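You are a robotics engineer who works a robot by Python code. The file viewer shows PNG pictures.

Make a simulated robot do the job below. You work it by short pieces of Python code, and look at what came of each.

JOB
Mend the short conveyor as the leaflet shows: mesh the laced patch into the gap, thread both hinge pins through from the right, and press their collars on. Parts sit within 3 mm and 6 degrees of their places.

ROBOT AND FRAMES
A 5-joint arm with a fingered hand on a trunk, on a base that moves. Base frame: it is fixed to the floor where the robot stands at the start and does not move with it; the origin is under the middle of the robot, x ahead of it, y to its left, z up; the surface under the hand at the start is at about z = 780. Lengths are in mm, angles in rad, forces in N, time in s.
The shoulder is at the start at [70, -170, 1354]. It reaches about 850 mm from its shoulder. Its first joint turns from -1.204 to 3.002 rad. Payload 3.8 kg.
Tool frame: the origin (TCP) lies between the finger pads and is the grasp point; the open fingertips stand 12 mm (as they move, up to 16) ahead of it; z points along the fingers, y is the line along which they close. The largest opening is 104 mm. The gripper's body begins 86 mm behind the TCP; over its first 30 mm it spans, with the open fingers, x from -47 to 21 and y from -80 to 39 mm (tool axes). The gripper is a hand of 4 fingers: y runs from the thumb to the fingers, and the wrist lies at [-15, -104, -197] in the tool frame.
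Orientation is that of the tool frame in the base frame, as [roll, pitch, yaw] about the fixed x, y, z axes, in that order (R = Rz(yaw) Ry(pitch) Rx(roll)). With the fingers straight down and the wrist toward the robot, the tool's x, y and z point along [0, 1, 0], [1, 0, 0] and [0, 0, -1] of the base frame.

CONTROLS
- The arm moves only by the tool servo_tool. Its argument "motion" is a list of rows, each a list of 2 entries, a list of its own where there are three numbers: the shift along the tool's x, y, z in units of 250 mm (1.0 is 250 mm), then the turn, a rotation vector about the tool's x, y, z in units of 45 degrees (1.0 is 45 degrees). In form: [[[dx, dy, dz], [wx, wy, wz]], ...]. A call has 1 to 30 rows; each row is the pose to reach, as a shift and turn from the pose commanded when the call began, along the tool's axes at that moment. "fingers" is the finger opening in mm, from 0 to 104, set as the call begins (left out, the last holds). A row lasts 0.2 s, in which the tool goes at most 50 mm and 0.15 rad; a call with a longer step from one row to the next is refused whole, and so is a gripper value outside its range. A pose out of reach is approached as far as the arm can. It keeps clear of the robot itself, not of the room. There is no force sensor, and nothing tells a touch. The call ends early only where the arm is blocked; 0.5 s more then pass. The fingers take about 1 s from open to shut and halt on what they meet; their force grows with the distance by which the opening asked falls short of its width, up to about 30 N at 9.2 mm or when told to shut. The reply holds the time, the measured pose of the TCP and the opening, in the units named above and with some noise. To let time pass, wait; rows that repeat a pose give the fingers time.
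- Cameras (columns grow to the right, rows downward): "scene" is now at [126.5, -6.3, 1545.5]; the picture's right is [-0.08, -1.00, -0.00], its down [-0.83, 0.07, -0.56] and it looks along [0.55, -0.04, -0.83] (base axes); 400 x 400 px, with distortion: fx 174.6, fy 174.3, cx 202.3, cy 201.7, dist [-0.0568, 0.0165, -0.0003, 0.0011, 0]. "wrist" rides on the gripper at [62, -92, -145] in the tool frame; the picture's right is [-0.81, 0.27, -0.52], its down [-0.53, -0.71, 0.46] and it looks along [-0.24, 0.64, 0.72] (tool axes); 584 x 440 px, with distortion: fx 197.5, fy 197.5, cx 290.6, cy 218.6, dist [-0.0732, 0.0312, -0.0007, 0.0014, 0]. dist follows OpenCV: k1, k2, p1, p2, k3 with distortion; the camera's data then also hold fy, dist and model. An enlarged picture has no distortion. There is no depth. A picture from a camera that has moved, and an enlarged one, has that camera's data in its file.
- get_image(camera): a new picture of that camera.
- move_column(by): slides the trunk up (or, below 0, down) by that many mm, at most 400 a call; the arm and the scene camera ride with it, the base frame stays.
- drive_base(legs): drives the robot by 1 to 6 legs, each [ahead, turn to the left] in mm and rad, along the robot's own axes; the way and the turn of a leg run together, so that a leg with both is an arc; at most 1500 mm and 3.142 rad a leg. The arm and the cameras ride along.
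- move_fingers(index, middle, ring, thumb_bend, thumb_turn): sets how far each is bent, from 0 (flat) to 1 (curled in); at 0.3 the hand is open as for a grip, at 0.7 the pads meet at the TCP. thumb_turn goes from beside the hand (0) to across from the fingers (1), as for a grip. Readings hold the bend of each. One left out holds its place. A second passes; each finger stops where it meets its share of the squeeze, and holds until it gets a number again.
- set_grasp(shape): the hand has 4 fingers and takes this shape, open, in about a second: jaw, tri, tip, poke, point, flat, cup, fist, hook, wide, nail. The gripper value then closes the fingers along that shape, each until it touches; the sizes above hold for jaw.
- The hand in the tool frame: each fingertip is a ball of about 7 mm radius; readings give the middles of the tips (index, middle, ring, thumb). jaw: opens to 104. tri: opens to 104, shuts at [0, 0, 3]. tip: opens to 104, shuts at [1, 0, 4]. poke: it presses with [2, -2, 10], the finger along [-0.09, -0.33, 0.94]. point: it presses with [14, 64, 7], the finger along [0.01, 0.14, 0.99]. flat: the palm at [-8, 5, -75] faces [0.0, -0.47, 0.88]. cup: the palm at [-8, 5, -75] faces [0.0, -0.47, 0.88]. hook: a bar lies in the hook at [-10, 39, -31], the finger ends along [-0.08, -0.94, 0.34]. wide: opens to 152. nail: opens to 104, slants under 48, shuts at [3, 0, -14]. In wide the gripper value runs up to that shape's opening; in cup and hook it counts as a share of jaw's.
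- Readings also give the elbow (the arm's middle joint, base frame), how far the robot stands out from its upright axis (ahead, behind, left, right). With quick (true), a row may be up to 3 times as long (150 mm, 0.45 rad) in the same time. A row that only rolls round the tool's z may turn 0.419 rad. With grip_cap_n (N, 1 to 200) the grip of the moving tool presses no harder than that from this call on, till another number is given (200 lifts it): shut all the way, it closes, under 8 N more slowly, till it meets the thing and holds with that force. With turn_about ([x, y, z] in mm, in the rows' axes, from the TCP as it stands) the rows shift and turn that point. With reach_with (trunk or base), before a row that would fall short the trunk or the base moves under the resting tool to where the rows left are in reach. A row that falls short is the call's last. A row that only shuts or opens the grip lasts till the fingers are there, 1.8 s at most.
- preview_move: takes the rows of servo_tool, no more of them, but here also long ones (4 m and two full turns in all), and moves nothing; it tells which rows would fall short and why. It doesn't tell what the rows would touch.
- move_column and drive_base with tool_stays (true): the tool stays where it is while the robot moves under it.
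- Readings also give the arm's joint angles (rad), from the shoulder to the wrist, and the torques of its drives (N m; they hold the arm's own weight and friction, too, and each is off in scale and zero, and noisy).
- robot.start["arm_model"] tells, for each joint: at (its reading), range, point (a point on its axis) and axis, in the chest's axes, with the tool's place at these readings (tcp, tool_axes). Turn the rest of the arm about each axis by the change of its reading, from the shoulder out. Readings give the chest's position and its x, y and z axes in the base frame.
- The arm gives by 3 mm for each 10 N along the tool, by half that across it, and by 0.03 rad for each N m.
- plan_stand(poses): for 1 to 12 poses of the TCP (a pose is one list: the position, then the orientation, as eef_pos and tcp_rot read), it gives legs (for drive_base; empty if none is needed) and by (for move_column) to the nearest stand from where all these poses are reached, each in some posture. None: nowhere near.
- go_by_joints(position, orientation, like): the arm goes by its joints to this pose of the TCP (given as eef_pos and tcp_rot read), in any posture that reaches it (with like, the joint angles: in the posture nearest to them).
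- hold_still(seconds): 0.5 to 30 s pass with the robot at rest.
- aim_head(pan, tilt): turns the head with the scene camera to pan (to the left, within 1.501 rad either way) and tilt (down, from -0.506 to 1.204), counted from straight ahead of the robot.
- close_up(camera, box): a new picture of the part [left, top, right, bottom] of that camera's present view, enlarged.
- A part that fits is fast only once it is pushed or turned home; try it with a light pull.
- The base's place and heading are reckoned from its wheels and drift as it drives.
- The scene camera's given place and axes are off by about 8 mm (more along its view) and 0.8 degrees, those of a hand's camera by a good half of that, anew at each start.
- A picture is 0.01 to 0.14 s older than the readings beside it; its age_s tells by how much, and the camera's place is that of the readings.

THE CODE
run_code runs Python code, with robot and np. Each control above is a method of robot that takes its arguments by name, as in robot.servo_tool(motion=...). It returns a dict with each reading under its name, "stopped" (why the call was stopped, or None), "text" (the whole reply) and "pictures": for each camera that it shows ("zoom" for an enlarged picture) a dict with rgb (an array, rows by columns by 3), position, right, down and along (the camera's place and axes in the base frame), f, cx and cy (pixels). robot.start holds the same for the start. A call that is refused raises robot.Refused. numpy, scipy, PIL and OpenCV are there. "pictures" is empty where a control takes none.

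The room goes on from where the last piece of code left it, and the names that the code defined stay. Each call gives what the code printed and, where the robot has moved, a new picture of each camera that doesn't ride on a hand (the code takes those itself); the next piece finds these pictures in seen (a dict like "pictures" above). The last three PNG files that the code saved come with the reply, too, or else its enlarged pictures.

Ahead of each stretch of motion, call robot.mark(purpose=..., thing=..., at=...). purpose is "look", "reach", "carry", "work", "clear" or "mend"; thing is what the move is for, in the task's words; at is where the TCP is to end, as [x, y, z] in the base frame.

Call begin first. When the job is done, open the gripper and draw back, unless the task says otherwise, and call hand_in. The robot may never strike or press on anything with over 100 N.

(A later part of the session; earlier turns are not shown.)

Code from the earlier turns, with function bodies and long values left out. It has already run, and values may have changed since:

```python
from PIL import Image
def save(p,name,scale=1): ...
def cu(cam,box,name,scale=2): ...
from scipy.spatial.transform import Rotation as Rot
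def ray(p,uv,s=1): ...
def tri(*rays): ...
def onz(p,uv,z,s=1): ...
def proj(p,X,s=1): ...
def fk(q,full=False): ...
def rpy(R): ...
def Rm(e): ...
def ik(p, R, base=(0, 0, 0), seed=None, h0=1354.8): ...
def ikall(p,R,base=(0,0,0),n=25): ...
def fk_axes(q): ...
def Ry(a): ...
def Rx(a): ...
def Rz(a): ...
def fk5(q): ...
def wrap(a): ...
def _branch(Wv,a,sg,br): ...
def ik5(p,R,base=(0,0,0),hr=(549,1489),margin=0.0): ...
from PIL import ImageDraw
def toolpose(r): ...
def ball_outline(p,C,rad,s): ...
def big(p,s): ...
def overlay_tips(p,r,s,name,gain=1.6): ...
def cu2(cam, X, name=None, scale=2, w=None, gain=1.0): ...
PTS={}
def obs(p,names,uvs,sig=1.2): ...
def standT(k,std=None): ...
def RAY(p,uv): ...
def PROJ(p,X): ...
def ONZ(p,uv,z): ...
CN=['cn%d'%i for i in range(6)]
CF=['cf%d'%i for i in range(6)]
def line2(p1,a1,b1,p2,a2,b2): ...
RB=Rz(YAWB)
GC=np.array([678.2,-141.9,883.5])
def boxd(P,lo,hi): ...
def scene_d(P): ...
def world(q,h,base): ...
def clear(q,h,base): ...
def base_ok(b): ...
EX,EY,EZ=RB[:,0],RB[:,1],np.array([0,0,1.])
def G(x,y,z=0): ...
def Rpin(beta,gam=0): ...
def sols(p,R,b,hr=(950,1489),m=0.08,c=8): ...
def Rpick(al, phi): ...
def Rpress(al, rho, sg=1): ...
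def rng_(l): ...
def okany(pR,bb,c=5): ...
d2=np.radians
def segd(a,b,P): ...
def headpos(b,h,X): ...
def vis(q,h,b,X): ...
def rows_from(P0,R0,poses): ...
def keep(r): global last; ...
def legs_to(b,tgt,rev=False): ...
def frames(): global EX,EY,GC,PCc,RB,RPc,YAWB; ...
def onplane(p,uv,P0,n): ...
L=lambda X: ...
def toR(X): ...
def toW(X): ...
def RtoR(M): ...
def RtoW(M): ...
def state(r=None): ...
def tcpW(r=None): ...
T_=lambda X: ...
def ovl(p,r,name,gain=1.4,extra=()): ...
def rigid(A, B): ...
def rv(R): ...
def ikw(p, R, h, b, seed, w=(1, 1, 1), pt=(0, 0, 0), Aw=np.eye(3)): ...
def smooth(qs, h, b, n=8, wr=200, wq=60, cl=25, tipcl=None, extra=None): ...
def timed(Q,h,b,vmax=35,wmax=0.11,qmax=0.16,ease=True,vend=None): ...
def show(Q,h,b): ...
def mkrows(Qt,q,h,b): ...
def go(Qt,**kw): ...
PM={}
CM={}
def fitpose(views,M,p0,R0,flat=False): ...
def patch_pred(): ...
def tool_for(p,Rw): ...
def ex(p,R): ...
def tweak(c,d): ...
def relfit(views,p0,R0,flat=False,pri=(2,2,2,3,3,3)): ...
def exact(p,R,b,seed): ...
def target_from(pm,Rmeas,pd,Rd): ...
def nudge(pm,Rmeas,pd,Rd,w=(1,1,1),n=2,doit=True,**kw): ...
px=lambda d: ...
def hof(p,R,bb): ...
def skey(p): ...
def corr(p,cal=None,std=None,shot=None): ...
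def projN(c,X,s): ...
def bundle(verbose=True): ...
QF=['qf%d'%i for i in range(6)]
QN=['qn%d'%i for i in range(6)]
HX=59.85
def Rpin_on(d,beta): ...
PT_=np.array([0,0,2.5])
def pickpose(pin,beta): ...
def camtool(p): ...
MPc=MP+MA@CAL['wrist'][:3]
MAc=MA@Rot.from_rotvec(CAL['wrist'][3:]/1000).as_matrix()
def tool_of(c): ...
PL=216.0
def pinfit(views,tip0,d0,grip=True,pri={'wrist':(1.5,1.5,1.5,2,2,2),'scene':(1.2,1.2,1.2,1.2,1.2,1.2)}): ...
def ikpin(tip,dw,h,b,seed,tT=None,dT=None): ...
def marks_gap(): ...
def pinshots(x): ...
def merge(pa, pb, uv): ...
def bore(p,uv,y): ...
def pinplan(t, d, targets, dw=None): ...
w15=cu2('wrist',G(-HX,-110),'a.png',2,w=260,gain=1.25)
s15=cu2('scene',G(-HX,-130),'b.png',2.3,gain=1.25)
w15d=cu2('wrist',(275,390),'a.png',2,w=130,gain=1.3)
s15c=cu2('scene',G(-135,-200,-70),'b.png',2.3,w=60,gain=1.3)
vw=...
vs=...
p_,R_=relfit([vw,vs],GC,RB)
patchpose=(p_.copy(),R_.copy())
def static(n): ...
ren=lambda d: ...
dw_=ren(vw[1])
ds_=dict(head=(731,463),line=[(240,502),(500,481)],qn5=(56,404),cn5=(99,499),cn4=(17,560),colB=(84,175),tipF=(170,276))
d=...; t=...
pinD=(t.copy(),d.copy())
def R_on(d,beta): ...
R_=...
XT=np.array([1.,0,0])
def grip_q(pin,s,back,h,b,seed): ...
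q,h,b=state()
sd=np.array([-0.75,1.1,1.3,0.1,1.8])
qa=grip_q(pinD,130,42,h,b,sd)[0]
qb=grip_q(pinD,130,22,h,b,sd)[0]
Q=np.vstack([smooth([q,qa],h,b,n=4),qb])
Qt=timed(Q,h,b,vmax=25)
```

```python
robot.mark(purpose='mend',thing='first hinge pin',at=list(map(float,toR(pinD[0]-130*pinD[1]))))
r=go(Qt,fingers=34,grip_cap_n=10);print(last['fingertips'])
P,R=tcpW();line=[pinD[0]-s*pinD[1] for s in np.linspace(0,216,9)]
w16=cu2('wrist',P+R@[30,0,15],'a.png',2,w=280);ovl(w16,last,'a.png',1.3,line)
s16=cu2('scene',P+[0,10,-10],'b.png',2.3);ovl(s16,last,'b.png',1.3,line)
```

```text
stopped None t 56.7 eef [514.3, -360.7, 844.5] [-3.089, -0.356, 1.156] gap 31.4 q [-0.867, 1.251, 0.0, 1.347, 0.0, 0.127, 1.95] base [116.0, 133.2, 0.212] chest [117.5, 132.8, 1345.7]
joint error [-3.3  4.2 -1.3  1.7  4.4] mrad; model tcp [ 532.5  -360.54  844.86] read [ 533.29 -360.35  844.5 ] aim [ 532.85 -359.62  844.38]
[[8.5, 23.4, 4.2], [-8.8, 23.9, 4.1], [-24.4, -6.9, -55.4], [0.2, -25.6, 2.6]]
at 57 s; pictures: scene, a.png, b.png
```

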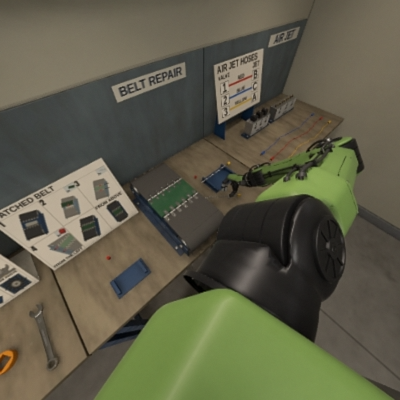

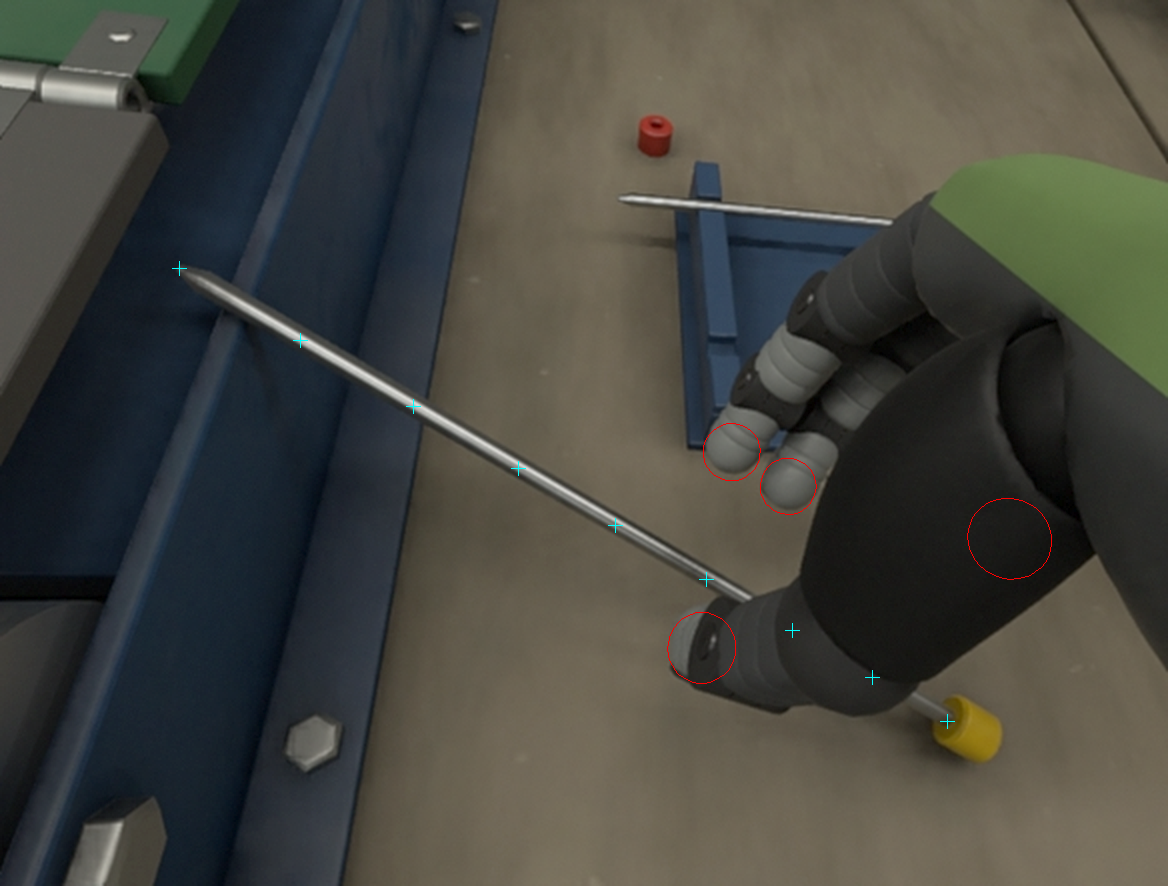

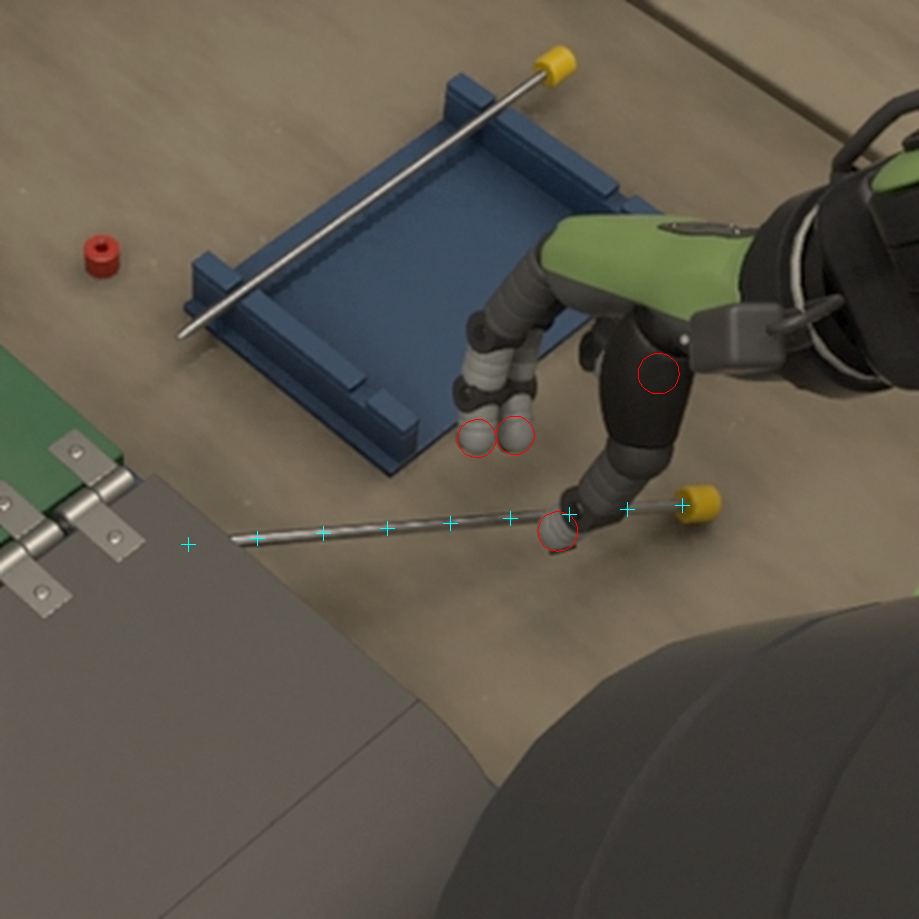

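```python
v16=(w16,dict(tip=(181,267),head=(946,719),line=[(700,571),(400,399)],qn5=(121,37),colB=(656,124),tipF=(619,199)))
t,d,Pt,Rt=pinfit([v16,(w15,dw_),(s15c,ds_)],*pinD,grip=False);pinD=(t,d)
q,h,b=state();P,R=world(q,h,b)[:2];off=(Pt+tcpW()[0])/2-P;print('true minus model',off)
pm=(t-off,d);Qt=np.array([grip_q(pm,130,k,h,b,q)[0] for k in (15,7,1.5,-0.5)])
r=go(Qt)
r=keep(robot.servo_tool(motion=[[[0,0,0],[0,0,0]]],fingers=0,grip_cap_n=10));print(r['bend'],r['fingertips'])
P,R=tcpW();line=[pinD[0]-s*pinD[1] for s in np.linspace(0,216,9)]
w17=cu2('wrist',P+R@[30,0,0],'a.png',2,w=280);ovl(w17,last,'a.png',1.3,line)
s17=cu2('scene',P+[0,10,0],'b.png',2.3);ovl(s17,last,'b.png',1.3,line)
```

```text
rms 0.55 tip in gap frame [ -82.99 -100.78  -20.54] yaw,pitch deg [-20.42  20.18] sd [0.71 0.34 0.88] [0.18 0.34] | in tool: tip [131.29   1.63  25.14] dir [100.   -0.4  -0.4] | shifts [-0.4  0.1  0.5  1.2  0.  -0.6  0.1 -0.1  0.1  0.3  0.9 -1.1 -0.2  0.4  0.2 -0.2 -0.  -0. ]
true minus model [ 0.19 -0.18  0.04]
stopped None t 58.1 eef [516.9, -354.0, 823.5] [3.11, -0.358, 1.157] gap 31.4 q [-0.756, 1.11, 0.0, 1.328, 0.0, 0.082, 1.798] base [116.0, 133.2, 0.212] chest [117.8, 132.8, 1345.7]
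joint error [-2.6  4.   3.1 -3.9  5. ] mrad; model tcp [ 537.03 -352.74  824.2 ] read [ 535.96 -353.68  823.5 ] aim [ 536.39 -352.57  823.5 ]
stopped None t 59.8 eef [516.8, -354.1, 823.6] [3.11, -0.358, 1.157] gap 0.0 q [-0.757, 1.11, 0.0, 1.328, 0.0, 0.082, 1.798] base [116.0, 133.2, 0.212] chest [117.7, 132.8, 1345.7]
[0.68, 0.69, 0.97, 0.7, 1.0] [[8.9, 8.2, 5.1], [-9.7, 7.4, 3.7], [-24.9, -7.1, -57.7], [-0.8, -8.0, 3.2]]
at 60 s; pictures: scene, a.png, b.png
```

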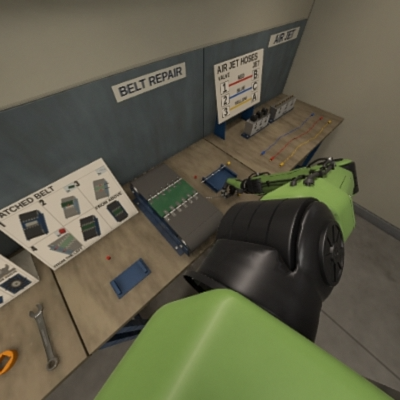

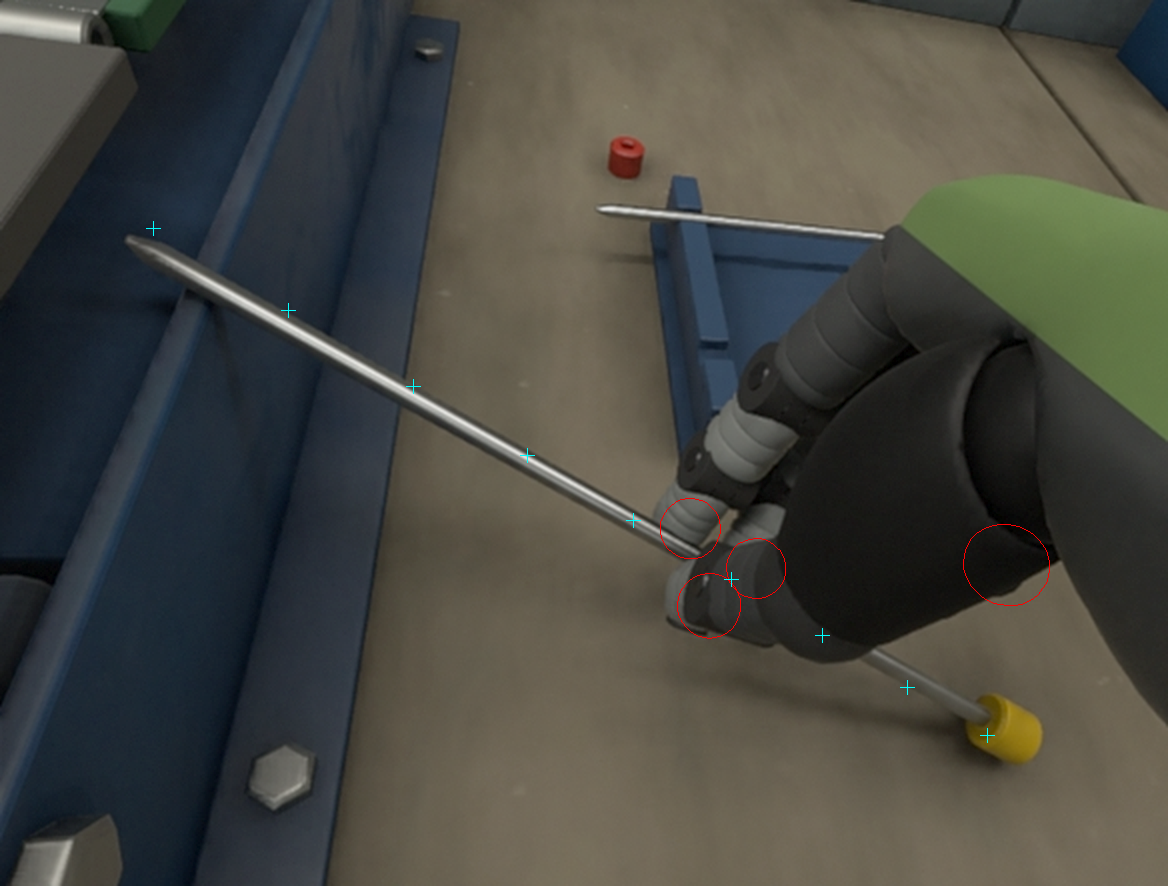

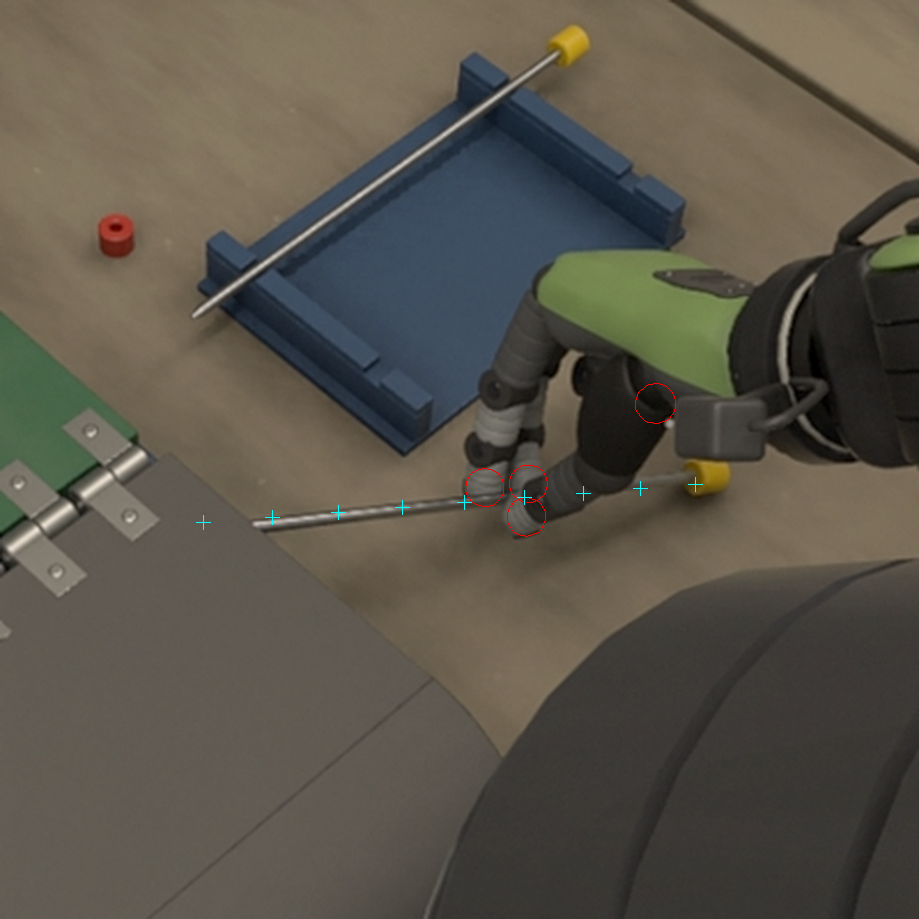

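```python
v17=(w17,dict(tip=(127,239),head=(984,717),line=[(680,545),(400,397)],colB=(627,143),tipF=(597,208)))
vs17=(s17,dict(head=(693,479),line=[(265,524),(450,504)],qn5=(91,432),cn5=(130,517),cn4=(57,572),qn4=(18,483),colB=(116,227),tipF=(193,316)))
t,d,Pt,Rt=pinfit([v17,vs17],*pinD)
tipT=(t-Pt)@Rt;dirT=d@Rt
q,h,b=state();P,R=world(q,h,b)[:2];t0_=P+R@tipT;d0=R@dirT;l0=(t0_-GC)@RB
way=[(l0+[0,-5,6],0.03),(l0+[2,-14,11],0.2),(np.array([-74,-120,-5]),0.55),(np.array([-63,-117,-1]),0.88),(np.array([-HX,-111,0]),1),(np.array([-HX,-106,0]),1)]
Q=[q]
for l,f in way:
    dd=d0*(1-f)+EY*f;dd/=np.linalg.norm(dd);x,e,be=ikpin(G(*l),dd,h,b,Q[-1]);Q.append(x);print(l,round(e,2),round(be,1),x,np.round(clear(x,h,b)))
```

```text
rms 0.78 tip in gap frame [ -96.12 -103.7   -13.24] yaw,pitch deg [-15.45  23.26] sd [5.98 2.79 4.73] [1.53 2.17] | in tool: tip [126.14 -11.51  -7.53] dir [99.4 -8.6 -6.5] | shifts [ 0.  -1.2 -0.2  0.8  1.2 -1.2  0.1  0.3 -0.1 -0.1 -0.2  0. ]
[ -96.39 -107.69   -7.11] 0.0 8.7 [-0.78  1.15  1.33  0.09  1.83] [ 69. 139. 275.]
[ -94.39 -116.69   -2.11] 0.0 6.3 [-0.82  1.23  1.33  0.09  1.82] [ 85. 156. 284.]
[ -74 -120   -5] 0.0 7.7 [-0.76  1.25  1.35 -0.    1.67] [108. 159. 287.]
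[ -63 -117   -1] 0.0 6.7 [-0.78  1.34  1.42 -0.1   1.6 ] [121. 168. 297.]
[ -59.85 -111.      0.  ] 0.0 6.4 [-0.79  1.38  1.46 -0.15  1.58] [121. 168. 300.]
[ -59.85 -106.      0.  ] 0.0 6.3 [-0.8   1.38  1.48 -0.17  1.58] [117. 166. 300.]
at 60 s; pictures: none, as the robot has not moved
```

```python
t=ONZ(w17,(127,239),GC[2]-20.5);g=Pt+Rt@[0,-0.5,2.5];d=(t-g)/np.linalg.norm(t-g);tipT=(t-Pt)@Rt;dirT=d@Rt;print(tipT,dirT)
t0_=P+R@tipT;d0=R@dirT;l0=(t0_-GC)@RB
way=[(l0+[0,-5,6],0.03),(l0+[2,-14,11],0.2),(np.array([-74,-121,-5]),0.55),(np.array([-63,-118,-1]),0.88),(np.array([-HX,-112,0]),1)]
Q=[q]
for l,f in way:
    dd=d0*(1-f)+EY*f;dd/=np.linalg.norm(dd);x,e,be=ikpin(G(*l),dd,h,b,Q[-1]);Q.append(x);print(l,round(e,2),round(be,1),x)
Qt=timed(np.array(Q),h,b,vmax=12,wmax=0.06);print(len(Qt))
r=go(Qt);print(last['fingertips'])
def pinshots(x,hd=True):
    P,R=tcpW();tp=P+R@tipT;hp=tp-PL*(R@dirT)
    w=cu2('wrist',(tp+G(x,-80))/2,'a.png',2,w=150,gain=1.25)
    s=cu2('scene',tp-55*EY,'b.png',2.3,gain=1.25)
    wh_=cu2('wrist',hp,'c.png',1,w=97,gain=1.25) if hd else None
    for p in (w,s): print({n:PROJ(p,static(n)).round().astype(int).tolist() for n in QF+QN+CN+CF if (PROJ(p,static(n))>0).all() and (PROJ(p,static(n))<np.array(p['rgb'].shape[1::-1])*p['s']).all()})
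    return w,s,wh_
w18,s18,w18h=pinshots(-HX)
```

```text
[132.29  -5.51   2.69] [ 1.   -0.04  0.  ]
[ -86.99 -101.55  -14.34] 0.0 8.8 [-0.78  1.15  1.33  0.1   1.83]
[ -84.99 -110.55   -9.34] 0.0 7.3 [-0.8   1.21  1.31  0.11  1.8 ]
[ -74 -121   -5] 0.0 7.0 [-0.78  1.27  1.3   0.1   1.69]
[ -63 -118   -1] 0.0 7.2 [-0.78  1.34  1.34  0.05  1.59]
[ -59.85 -112.      0.  ] 0.0 7.1 [-0.78  1.37  1.37  0.02  1.57]
12
stopped None t 62.6 eef [585.1, -386.2, 889.0] [3.014, -0.007, 1.512] gap 0.0 q [-0.775, 1.36, 0.0, 1.37, 0.0, 0.014, 1.555] base [116.0, 133.2, 0.212] chest [117.1, 132.0, 1346.4]
joint error [  6.9 -10.9  -1.7  -1.7 -10.2] mrad; model tcp [ 604.32 -386.46  889.69] read [ 603.83 -386.57  889.  ] aim [ 605.6  -385.41  890.53]
[[9.5, 6.3, 4.3], [-9.7, 7.4, 3.7], [-24.9, -5.6, -64.6], [-0.5, -7.0, 2.8]]
{'qf5': [837, 37], 'qn4': [133, 106], 'qn5': [482, 314], 'cf5': [1076, 59]}
{'qf4': [24, 531], 'qf5': [97, 483], 'qn2': [65, 758], 'qn3': [142, 703], 'qn4': [217, 649], 'qn5': [289, 597], 'cn1': [20, 914], 'cn2': [101, 854], 'cn3': [179, 795], 'cn4': [255, 738], 'cn5': [328, 683], 'cf5': [71, 401]}
at 63 s; pictures: scene, a.png, b.png, c.png
```

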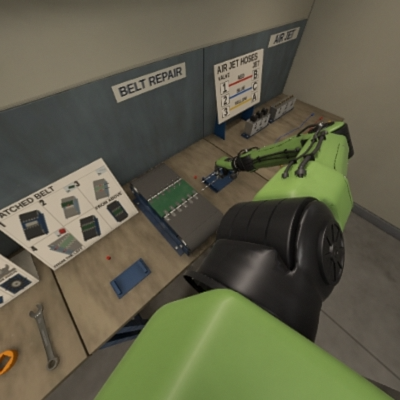

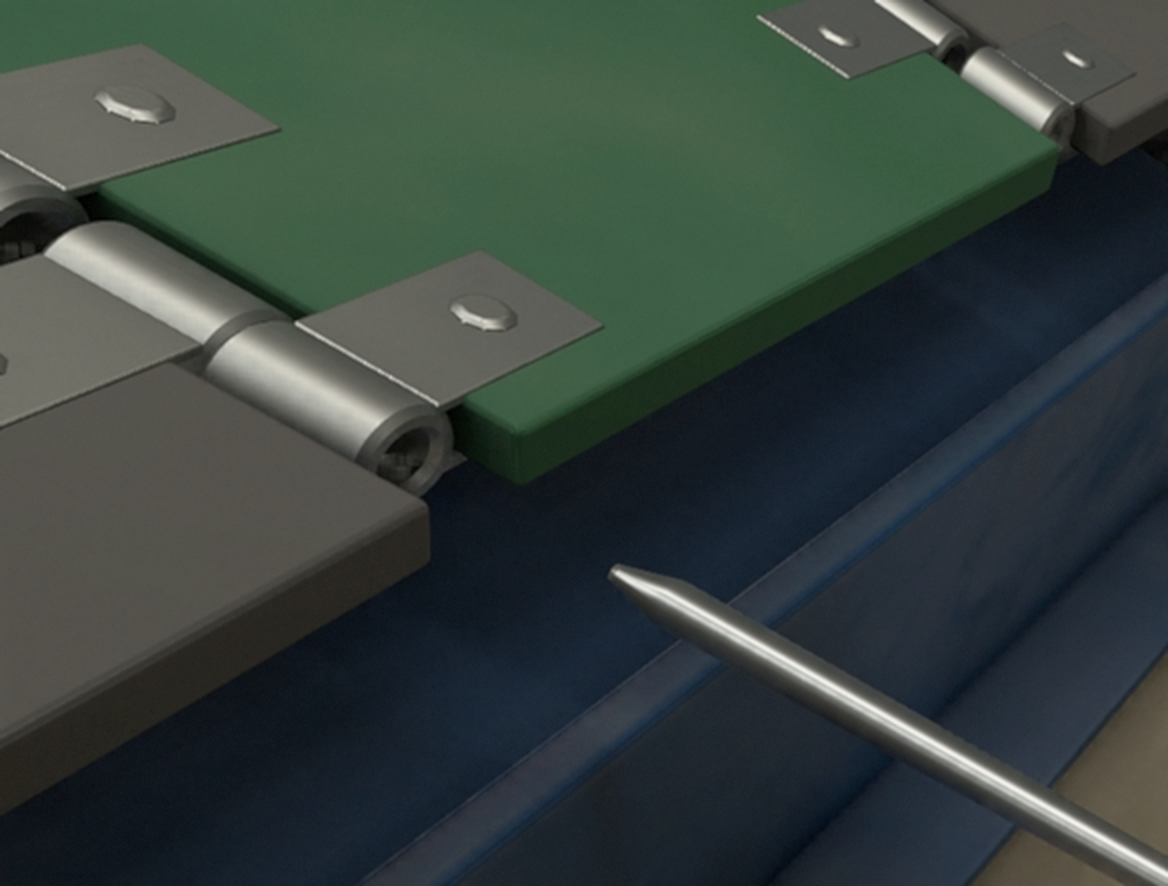

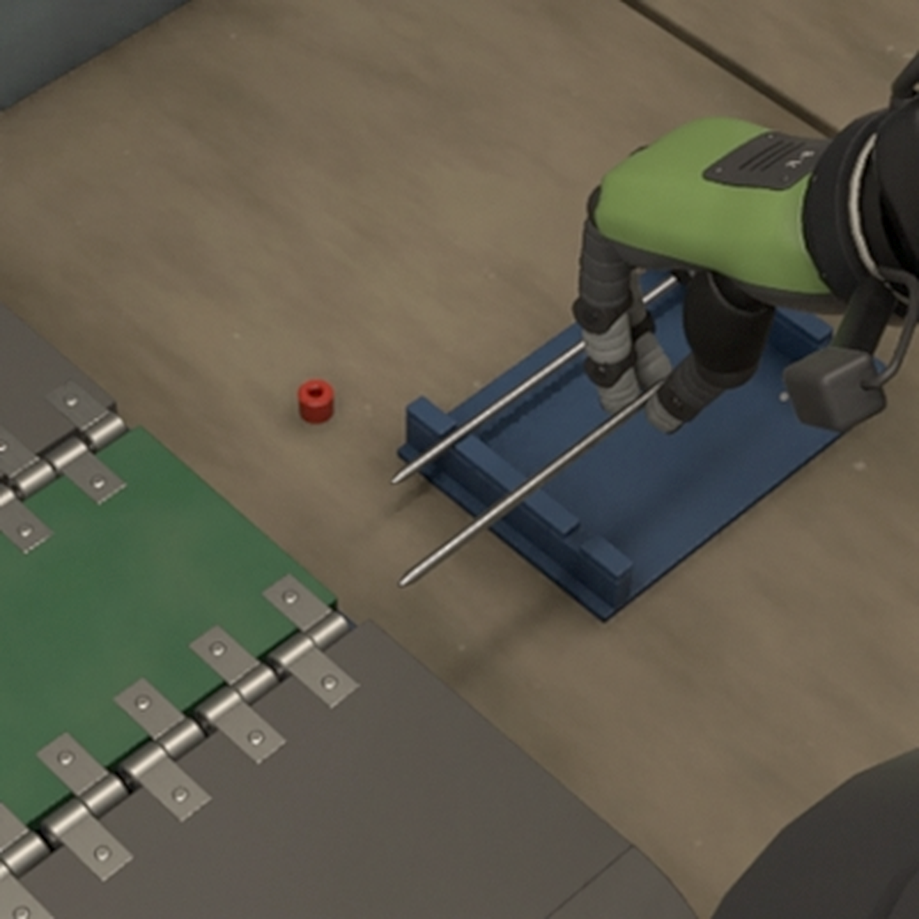

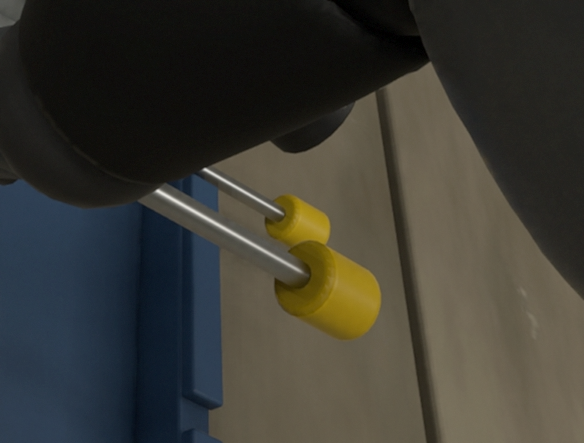

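```python
def pinfit2(views,tip0,d0,**kw):
    global _cams
    out=pinfit(views,tip0,d0,**kw);return out
import inspect
P,R=tcpW()
v18=[(w18,dict(tip=(613,572),head=merge(w18,w18h,(300,274)),qf5=(838,36),qn4=(135,104),qn5=(483,313),cf5=(1077,60),line=[(1140,859),(800,675),merge(w18,w18h,(170,205))])),
(s18,dict(tip=(400,585),qf4=(26,532),qf5=(99,484),qn2=(66,758),qn3=(143,703),qn4=(218,650),qn5=(290,598),cn1=(22,913),cn2=(103,854),cn3=(181,795),cn4=(256,738),cn5=(330,683),cf5=(72,402),line=[(640,403),(520,494)]))]
t,d,Pt,Rt=pinfit(v18,P+R@tipT,R@dirT)
def camfrom(p,Pt,Rt):
    c=corr(p);A=Rt@MAc;c.update(position=Pt+Rt@MPc,right=A[:,0],down=A[:,1],along=A[:,2]);return c
def onpl(c,uv,s,P0,n): o,dd=ray(c,uv,s);return o+dd*((P0-o)@n)/(dd@n)
c=camfrom(w18,Pt,Rt);pf=lambda X:(X-patchpose[0])@patchpose[1]
for y in (-94.2,-94.6,-95.1): print(y,'bore in patch frame',pf(onpl(c,(409,452),2,patchpose[0]+y*patchpose[1][:,1],patchpose[1][:,1])))
print('clip corners',[pf(onpl(c,uv,2,patchpose[0]+[0,0,4.3],EZ)) for uv in [(297,323),(439,405),(604,326),(482,250)]])
print('patch corner top/bottom',[pf(onpl(c,uv,2,patchpose[0]-99.3*patchpose[1][:,1],patchpose[1][:,1])) for uv in [(518,430),(521,484)]])
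im=big(w18,2);dr=ImageDraw.Draw(im)
for rad in (2.9,4.9):
    for y in (-94.6,-81.4):
        dr.line([tuple(proj(c,patchpose[0]+patchpose[1]@[-HX+rad*np.cos(a),y,rad*np.sin(a)],2)) for a in np.linspace(0,2*np.pi,40)],fill=(255,0,0))
im.crop((180,260,700,640)).resize((1040,760),Image.LANCZOS).save('a.png')
```

```text
rms 0.86 tip in gap frame [ -65.39 -115.43    7.64] yaw,pitch deg [2.7  3.46] sd [0.4  0.25 0.49] [0.2  0.27] | in tool: tip [130.2   -9.6   -6.56] dir [99.5 -8.  -6.4] | shifts [-0.3 -0.2  0.  -0.5 -0.5  1.2 -0.3  0.6  0.6 -0.1 -0.4  0.1]
-94.2 bore in patch frame [-58.99 -94.2    0.69]
-94.6 bore in patch frame [-59.48 -94.6    1.27]
-95.1 bore in patch frame [-60.09 -95.1    1.99]
clip corners [array([-54.95, -81.13,   4.12]), array([-54.95, -93.83,   4.11]), array([-33.4 , -93.89,   4.18]), array([-33.16, -81.18,   4.18])]
patch corner top/bottom [array([-52.46, -99.3 ,   3.95]), array([-51.83, -99.3 ,  -3.47])]
at 63 s; pictures: a.png
```

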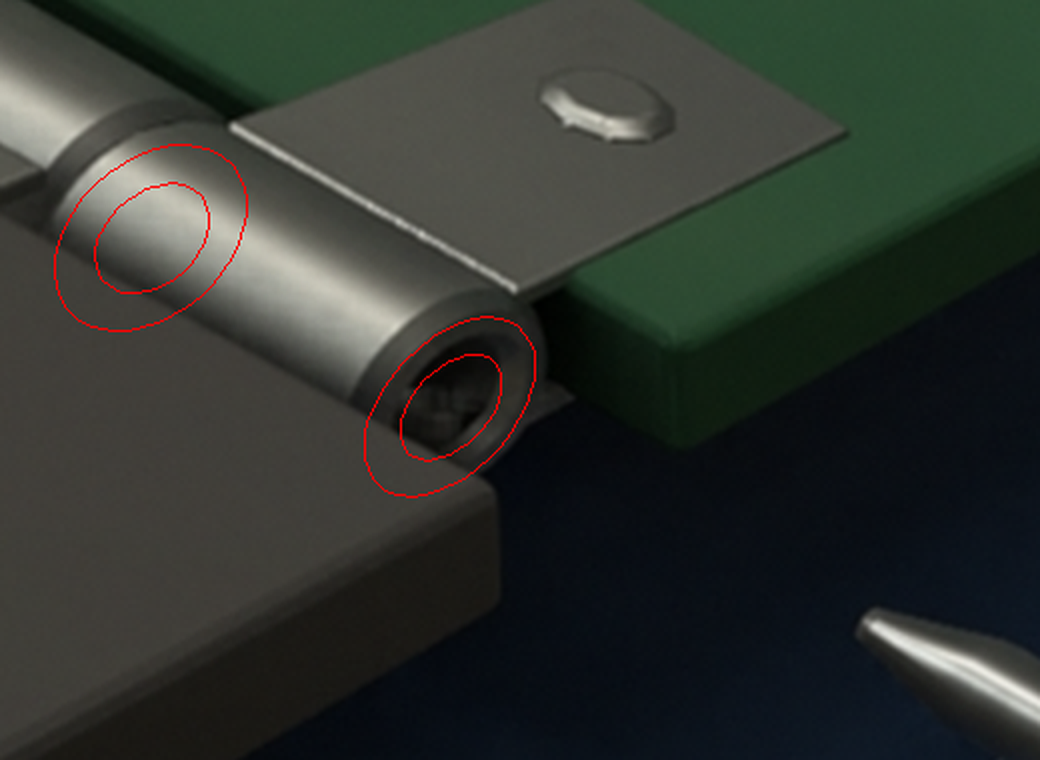

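```python
BN=np.array([-59.7,0.8]);FN=-93.0
tipT=(t-Pt)@Rt;dirT=d@Rt
q,h,b=state();qa,qb=pinplan(t,d,[G(BN[0],-107,BN[1]),G(BN[0],-99.5,BN[1])])
r=go(np.array([q+(qa-q)*.3,q+(qa-q)*.7,qa,(qa+qb)/2,qb]));print(last['fingertips'])
w19,s19,w19h=pinshots(-HX)
```

```text
[ -59.7 -107.     0.8] e 0.00 beta 5.4 [-0.82  1.41  1.47 -0.16  1.6 ]
    [-59.7 -99.5   0.8] e 0.00 beta 5.3 [-0.82  1.41  1.5  -0.18  1.61]
stopped None t 64.1 eef [587.7, -370.0, 891.5] [3.043, 0.056, 1.471] gap 0.0 q [-0.82, 1.415, 0.0, 1.497, 0.0, -0.178, 1.604] base [116.0, 133.2, 0.212] chest [117.1, 132.1, 1346.4]
joint error [ 0.8  2.8 -0.2  3.6 -1.1] mrad; model tcp [ 605.7  -370.    891.78] read [ 606.59 -370.39  891.5 ] aim [ 604.43 -370.71  890.78]
[[10.2, 6.3, 3.6], [-7.7, 8.4, 3.8], [-24.4, -4.4, -66.3], [-0.5, -7.0, 2.8]]
{'qf5': [863, 32], 'qn4': [182, 150], 'qn5': [552, 377], 'cn5': [42, 461], 'cf5': [1096, 47]}
{'qf4': [59, 517], 'qf5': [132, 469], 'qn1': [20, 801], 'qn2': [100, 744], 'qn3': [177, 689], 'qn4': [252, 635], 'qn5': [324, 583], 'cn1': [56, 900], 'cn2': [136, 839], 'cn3': [214, 781], 'cn4': [290, 724], 'cn5': [363, 669], 'cf4': [35, 433], 'cf5': [106, 387]}
at 64 s; pictures: scene, a.png, b.png, c.png
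```

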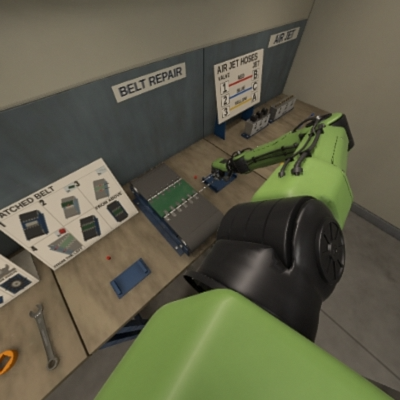

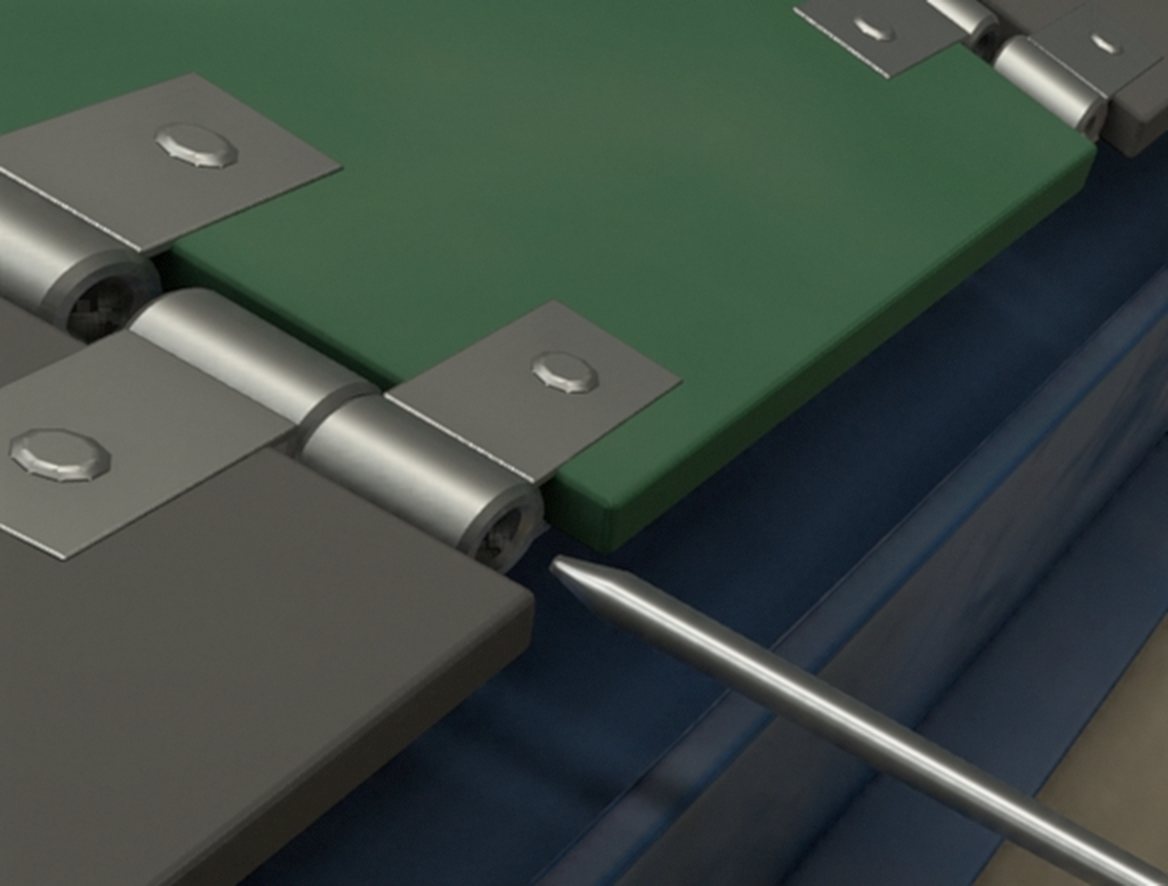

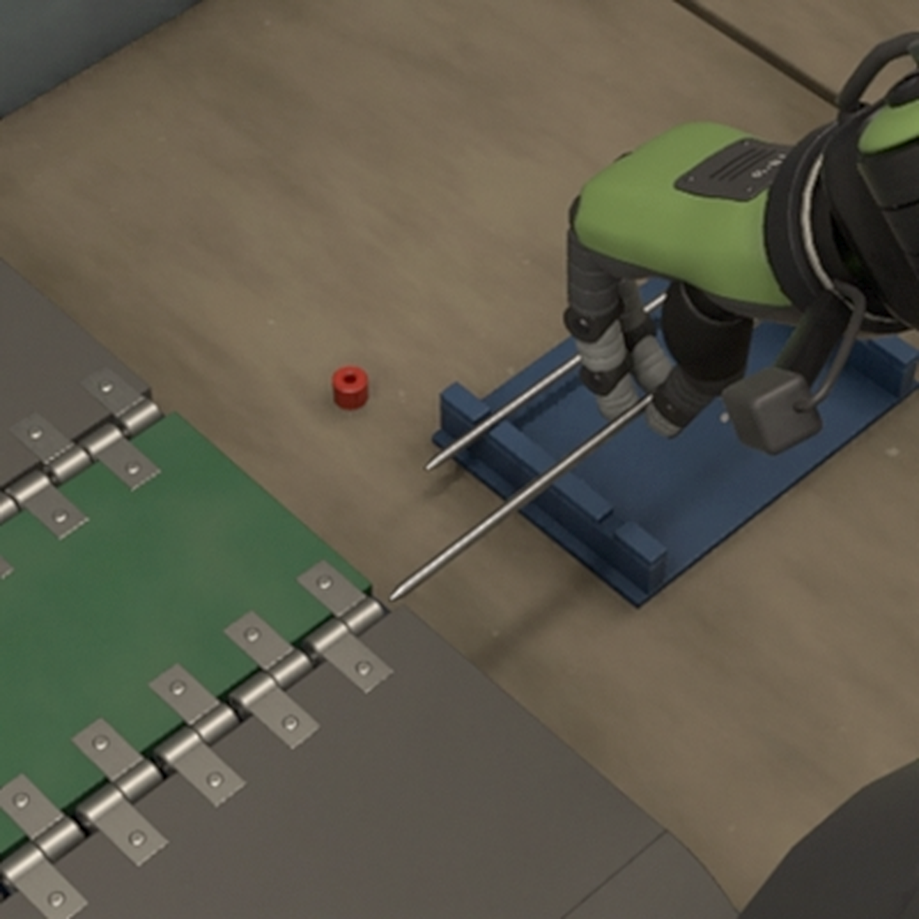

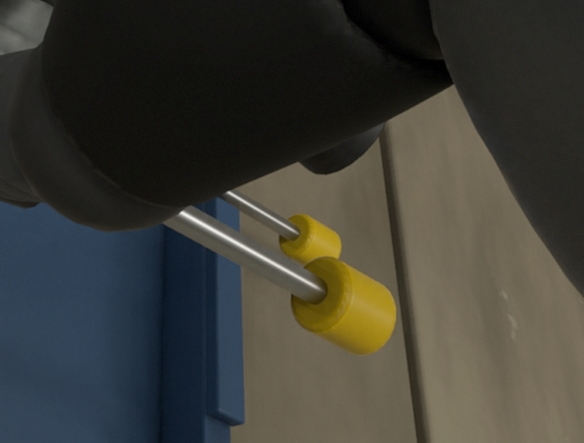

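```python
P,R=tcpW()
v19=[(w19,dict(tip=(554,565),head=merge(w19,w19h,(316,291)),qf5=(873,28),qn4=(196,145),qn5=(565,371),cn5=(60,454),cf5=(1106,44),line=[(1140,877),(800,696),merge(w19,w19h,(190,224))])),
(s19,dict(tip=(392,599),qf4=(61,518),qf5=(133,470),qn1=(22,801),qn2=(101,743),qn3=(178,688),qn4=(252,635),qn5=(324,582),cn1=(57,899),cn2=(138,839),cn3=(215,780),cn4=(291,723),cn5=(364,668),cf4=(36,435),cf5=(107,388),line=[(640,407),(520,501)]))]
t,d,Pt,Rt=pinfit(v19,P+R@tipT,R@dirT)
c=camfrom(w19,Pt,Rt)
for y in (-92.7,-93.1,-93.5): print(y,'bore',(onpl(c,(508,535),2,G(0,y),EY)-GC)@RB)
```

```text
rms 0.92 tip in gap frame [-62.34 -98.72   4.17] yaw,pitch deg [1.58 0.71] sd [0.42 0.22 0.54] [0.18 0.26] | in tool: tip [130.08 -12.21  -8.87] dir [ 99.2 -10.   -8.1] | shifts [-0.6  0.6 -0.9  0.4  0.5  0.5 -0.6  0.7  0.7  0.1 -0.6 -0.4]
-92.7 bore [-59.09 -92.7   -0.16]
-93.1 bore [-59.78 -93.1    0.73]
-93.5 bore [-60.47 -93.5    1.62]
at 64 s; pictures: none, as the robot has not moved
```

```python
r=keep(robot.hold_still(seconds=1.5));print(last['fingertips'])
tipT=(t-Pt)@Rt;dirT=d@Rt
w20,s20,w20h=pinshots(-HX)
def tipdir(p,uv): o,dd=ray(p,uv,p['s']);A=np.array([p['right'],p['down'],p['along']]).T;v=dd@A;return v[:2]/v[2]*1000
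print(tipdir(w18,(613,572)),tipdir(w19,(554,565)))
```

```text
stopped None t 65.6 eef [587.7, -370.3, 891.4] [3.043, 0.056, 1.471] gap 0.0 q [-0.82, 1.415, 0.0, 1.496, 0.0, -0.176, 1.604] base [116.0, 133.2, 0.212] chest [117.2, 132.1, 1346.4]
[[10.2, 6.3, 3.6], [-9.0, 7.9, 3.4], [-24.4, -4.4, -66.3], [0.6, -7.0, 2.5]]
{'qf5': [868, 31], 'qn4': [186, 148], 'qn5': [556, 376], 'cn5': [45, 459], 'cf5': [1102, 46]}
{'qf4': [52, 517], 'qf5': [125, 469], 'qn1': [14, 801], 'qn2': [93, 744], 'qn3': [170, 689], 'qn4': [245, 635], 'qn5': [317, 583], 'cn1': [49, 900], 'cn2': [129, 839], 'cn3': [207, 781], 'cn4': [283, 724], 'cn5': [356, 669], 'cf4': [28, 434], 'cf5': [99, 387]}
[-751.89 -254.1 ] [-766.82 -253.56]
at 66 s; pictures: scene, a.png, b.png, c.png
```

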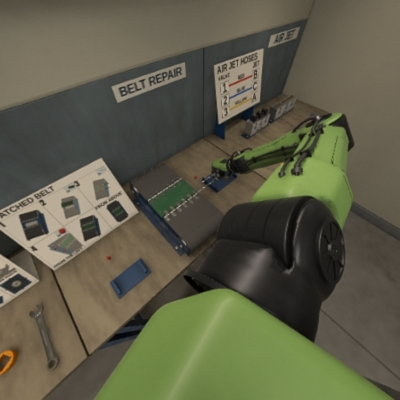

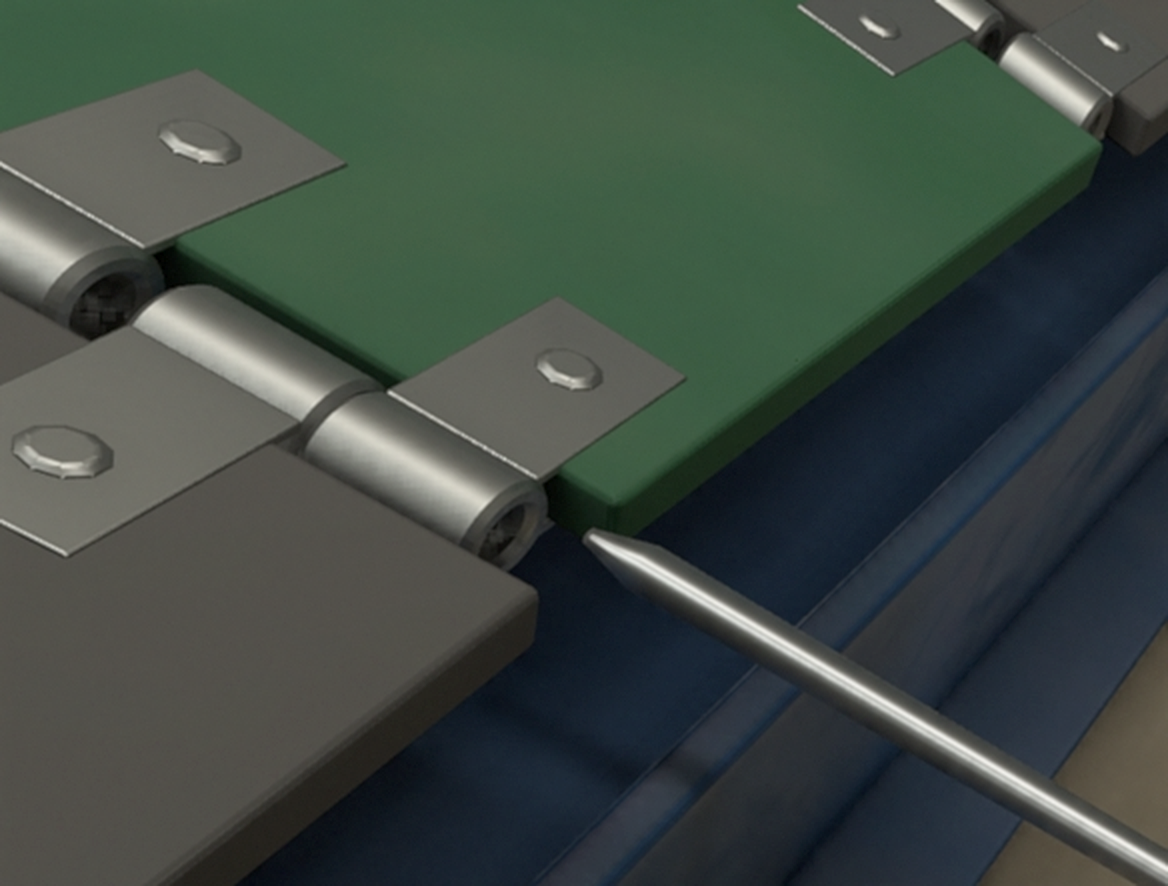

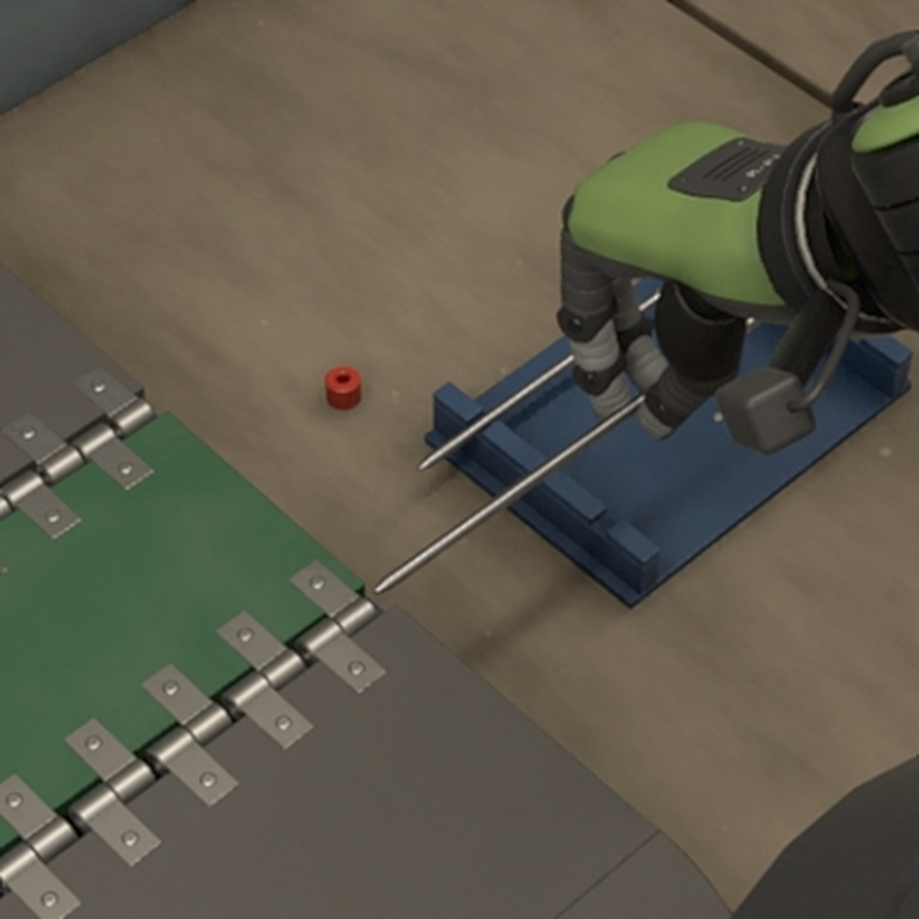

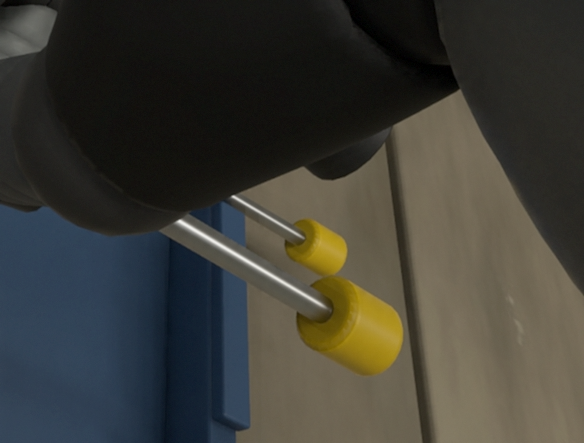

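```python
P,R=tcpW()
v20=[(w20,dict(tip=(587,537),head=merge(w20,w20h,(322,309)),qf5=(879,26),qn4=(200,142),qn5=(569,368),cn5=(63,451),cf5=(1112,41),line=[(1140,859),(800,672),merge(w20,w20h,(190,234))])),
(s20,dict(tip=(376,591),qf4=(54,518),qf5=(126,470),qn1=(15,801),qn2=(94,743),qn3=(171,688),qn4=(245,635),qn5=(317,582),cn1=(50,899),cn2=(131,839),cn3=(208,780),cn4=(284,723),cn5=(357,668),cf4=(29,435),cf5=(99,388),line=[(630,408),(510,496)]))]
t,d,Pt,Rt=pinfit(v20,P+R@tipT,R@dirT)
print('grip point in tool',((t-Pt)@Rt)-130.5*(d@Rt))
wgp=cu2('wrist',P+R@[5,0,0],'a.png',2,w=70,gain=1.5)
sgp=cu2('scene',P,'b.png',2.3,w=30,gain=1.5)
```

```text
rms 0.96 tip in gap frame [-58.53 -98.55   3.75] yaw,pitch deg [-0.11  0.6 ] sd [0.43 0.22 0.53] [0.19 0.26] | in tool: tip [130.87  -8.48  -8.17] dir [99.5 -7.1 -7.6] | shifts [-0.5  0.5 -0.8  0.1  1.4  1.  -0.7  0.8  0.8  0.5 -0.6 -1. ]
grip point in tool [1.08 0.74 1.79]
at 66 s; pictures: a.png, b.png
```

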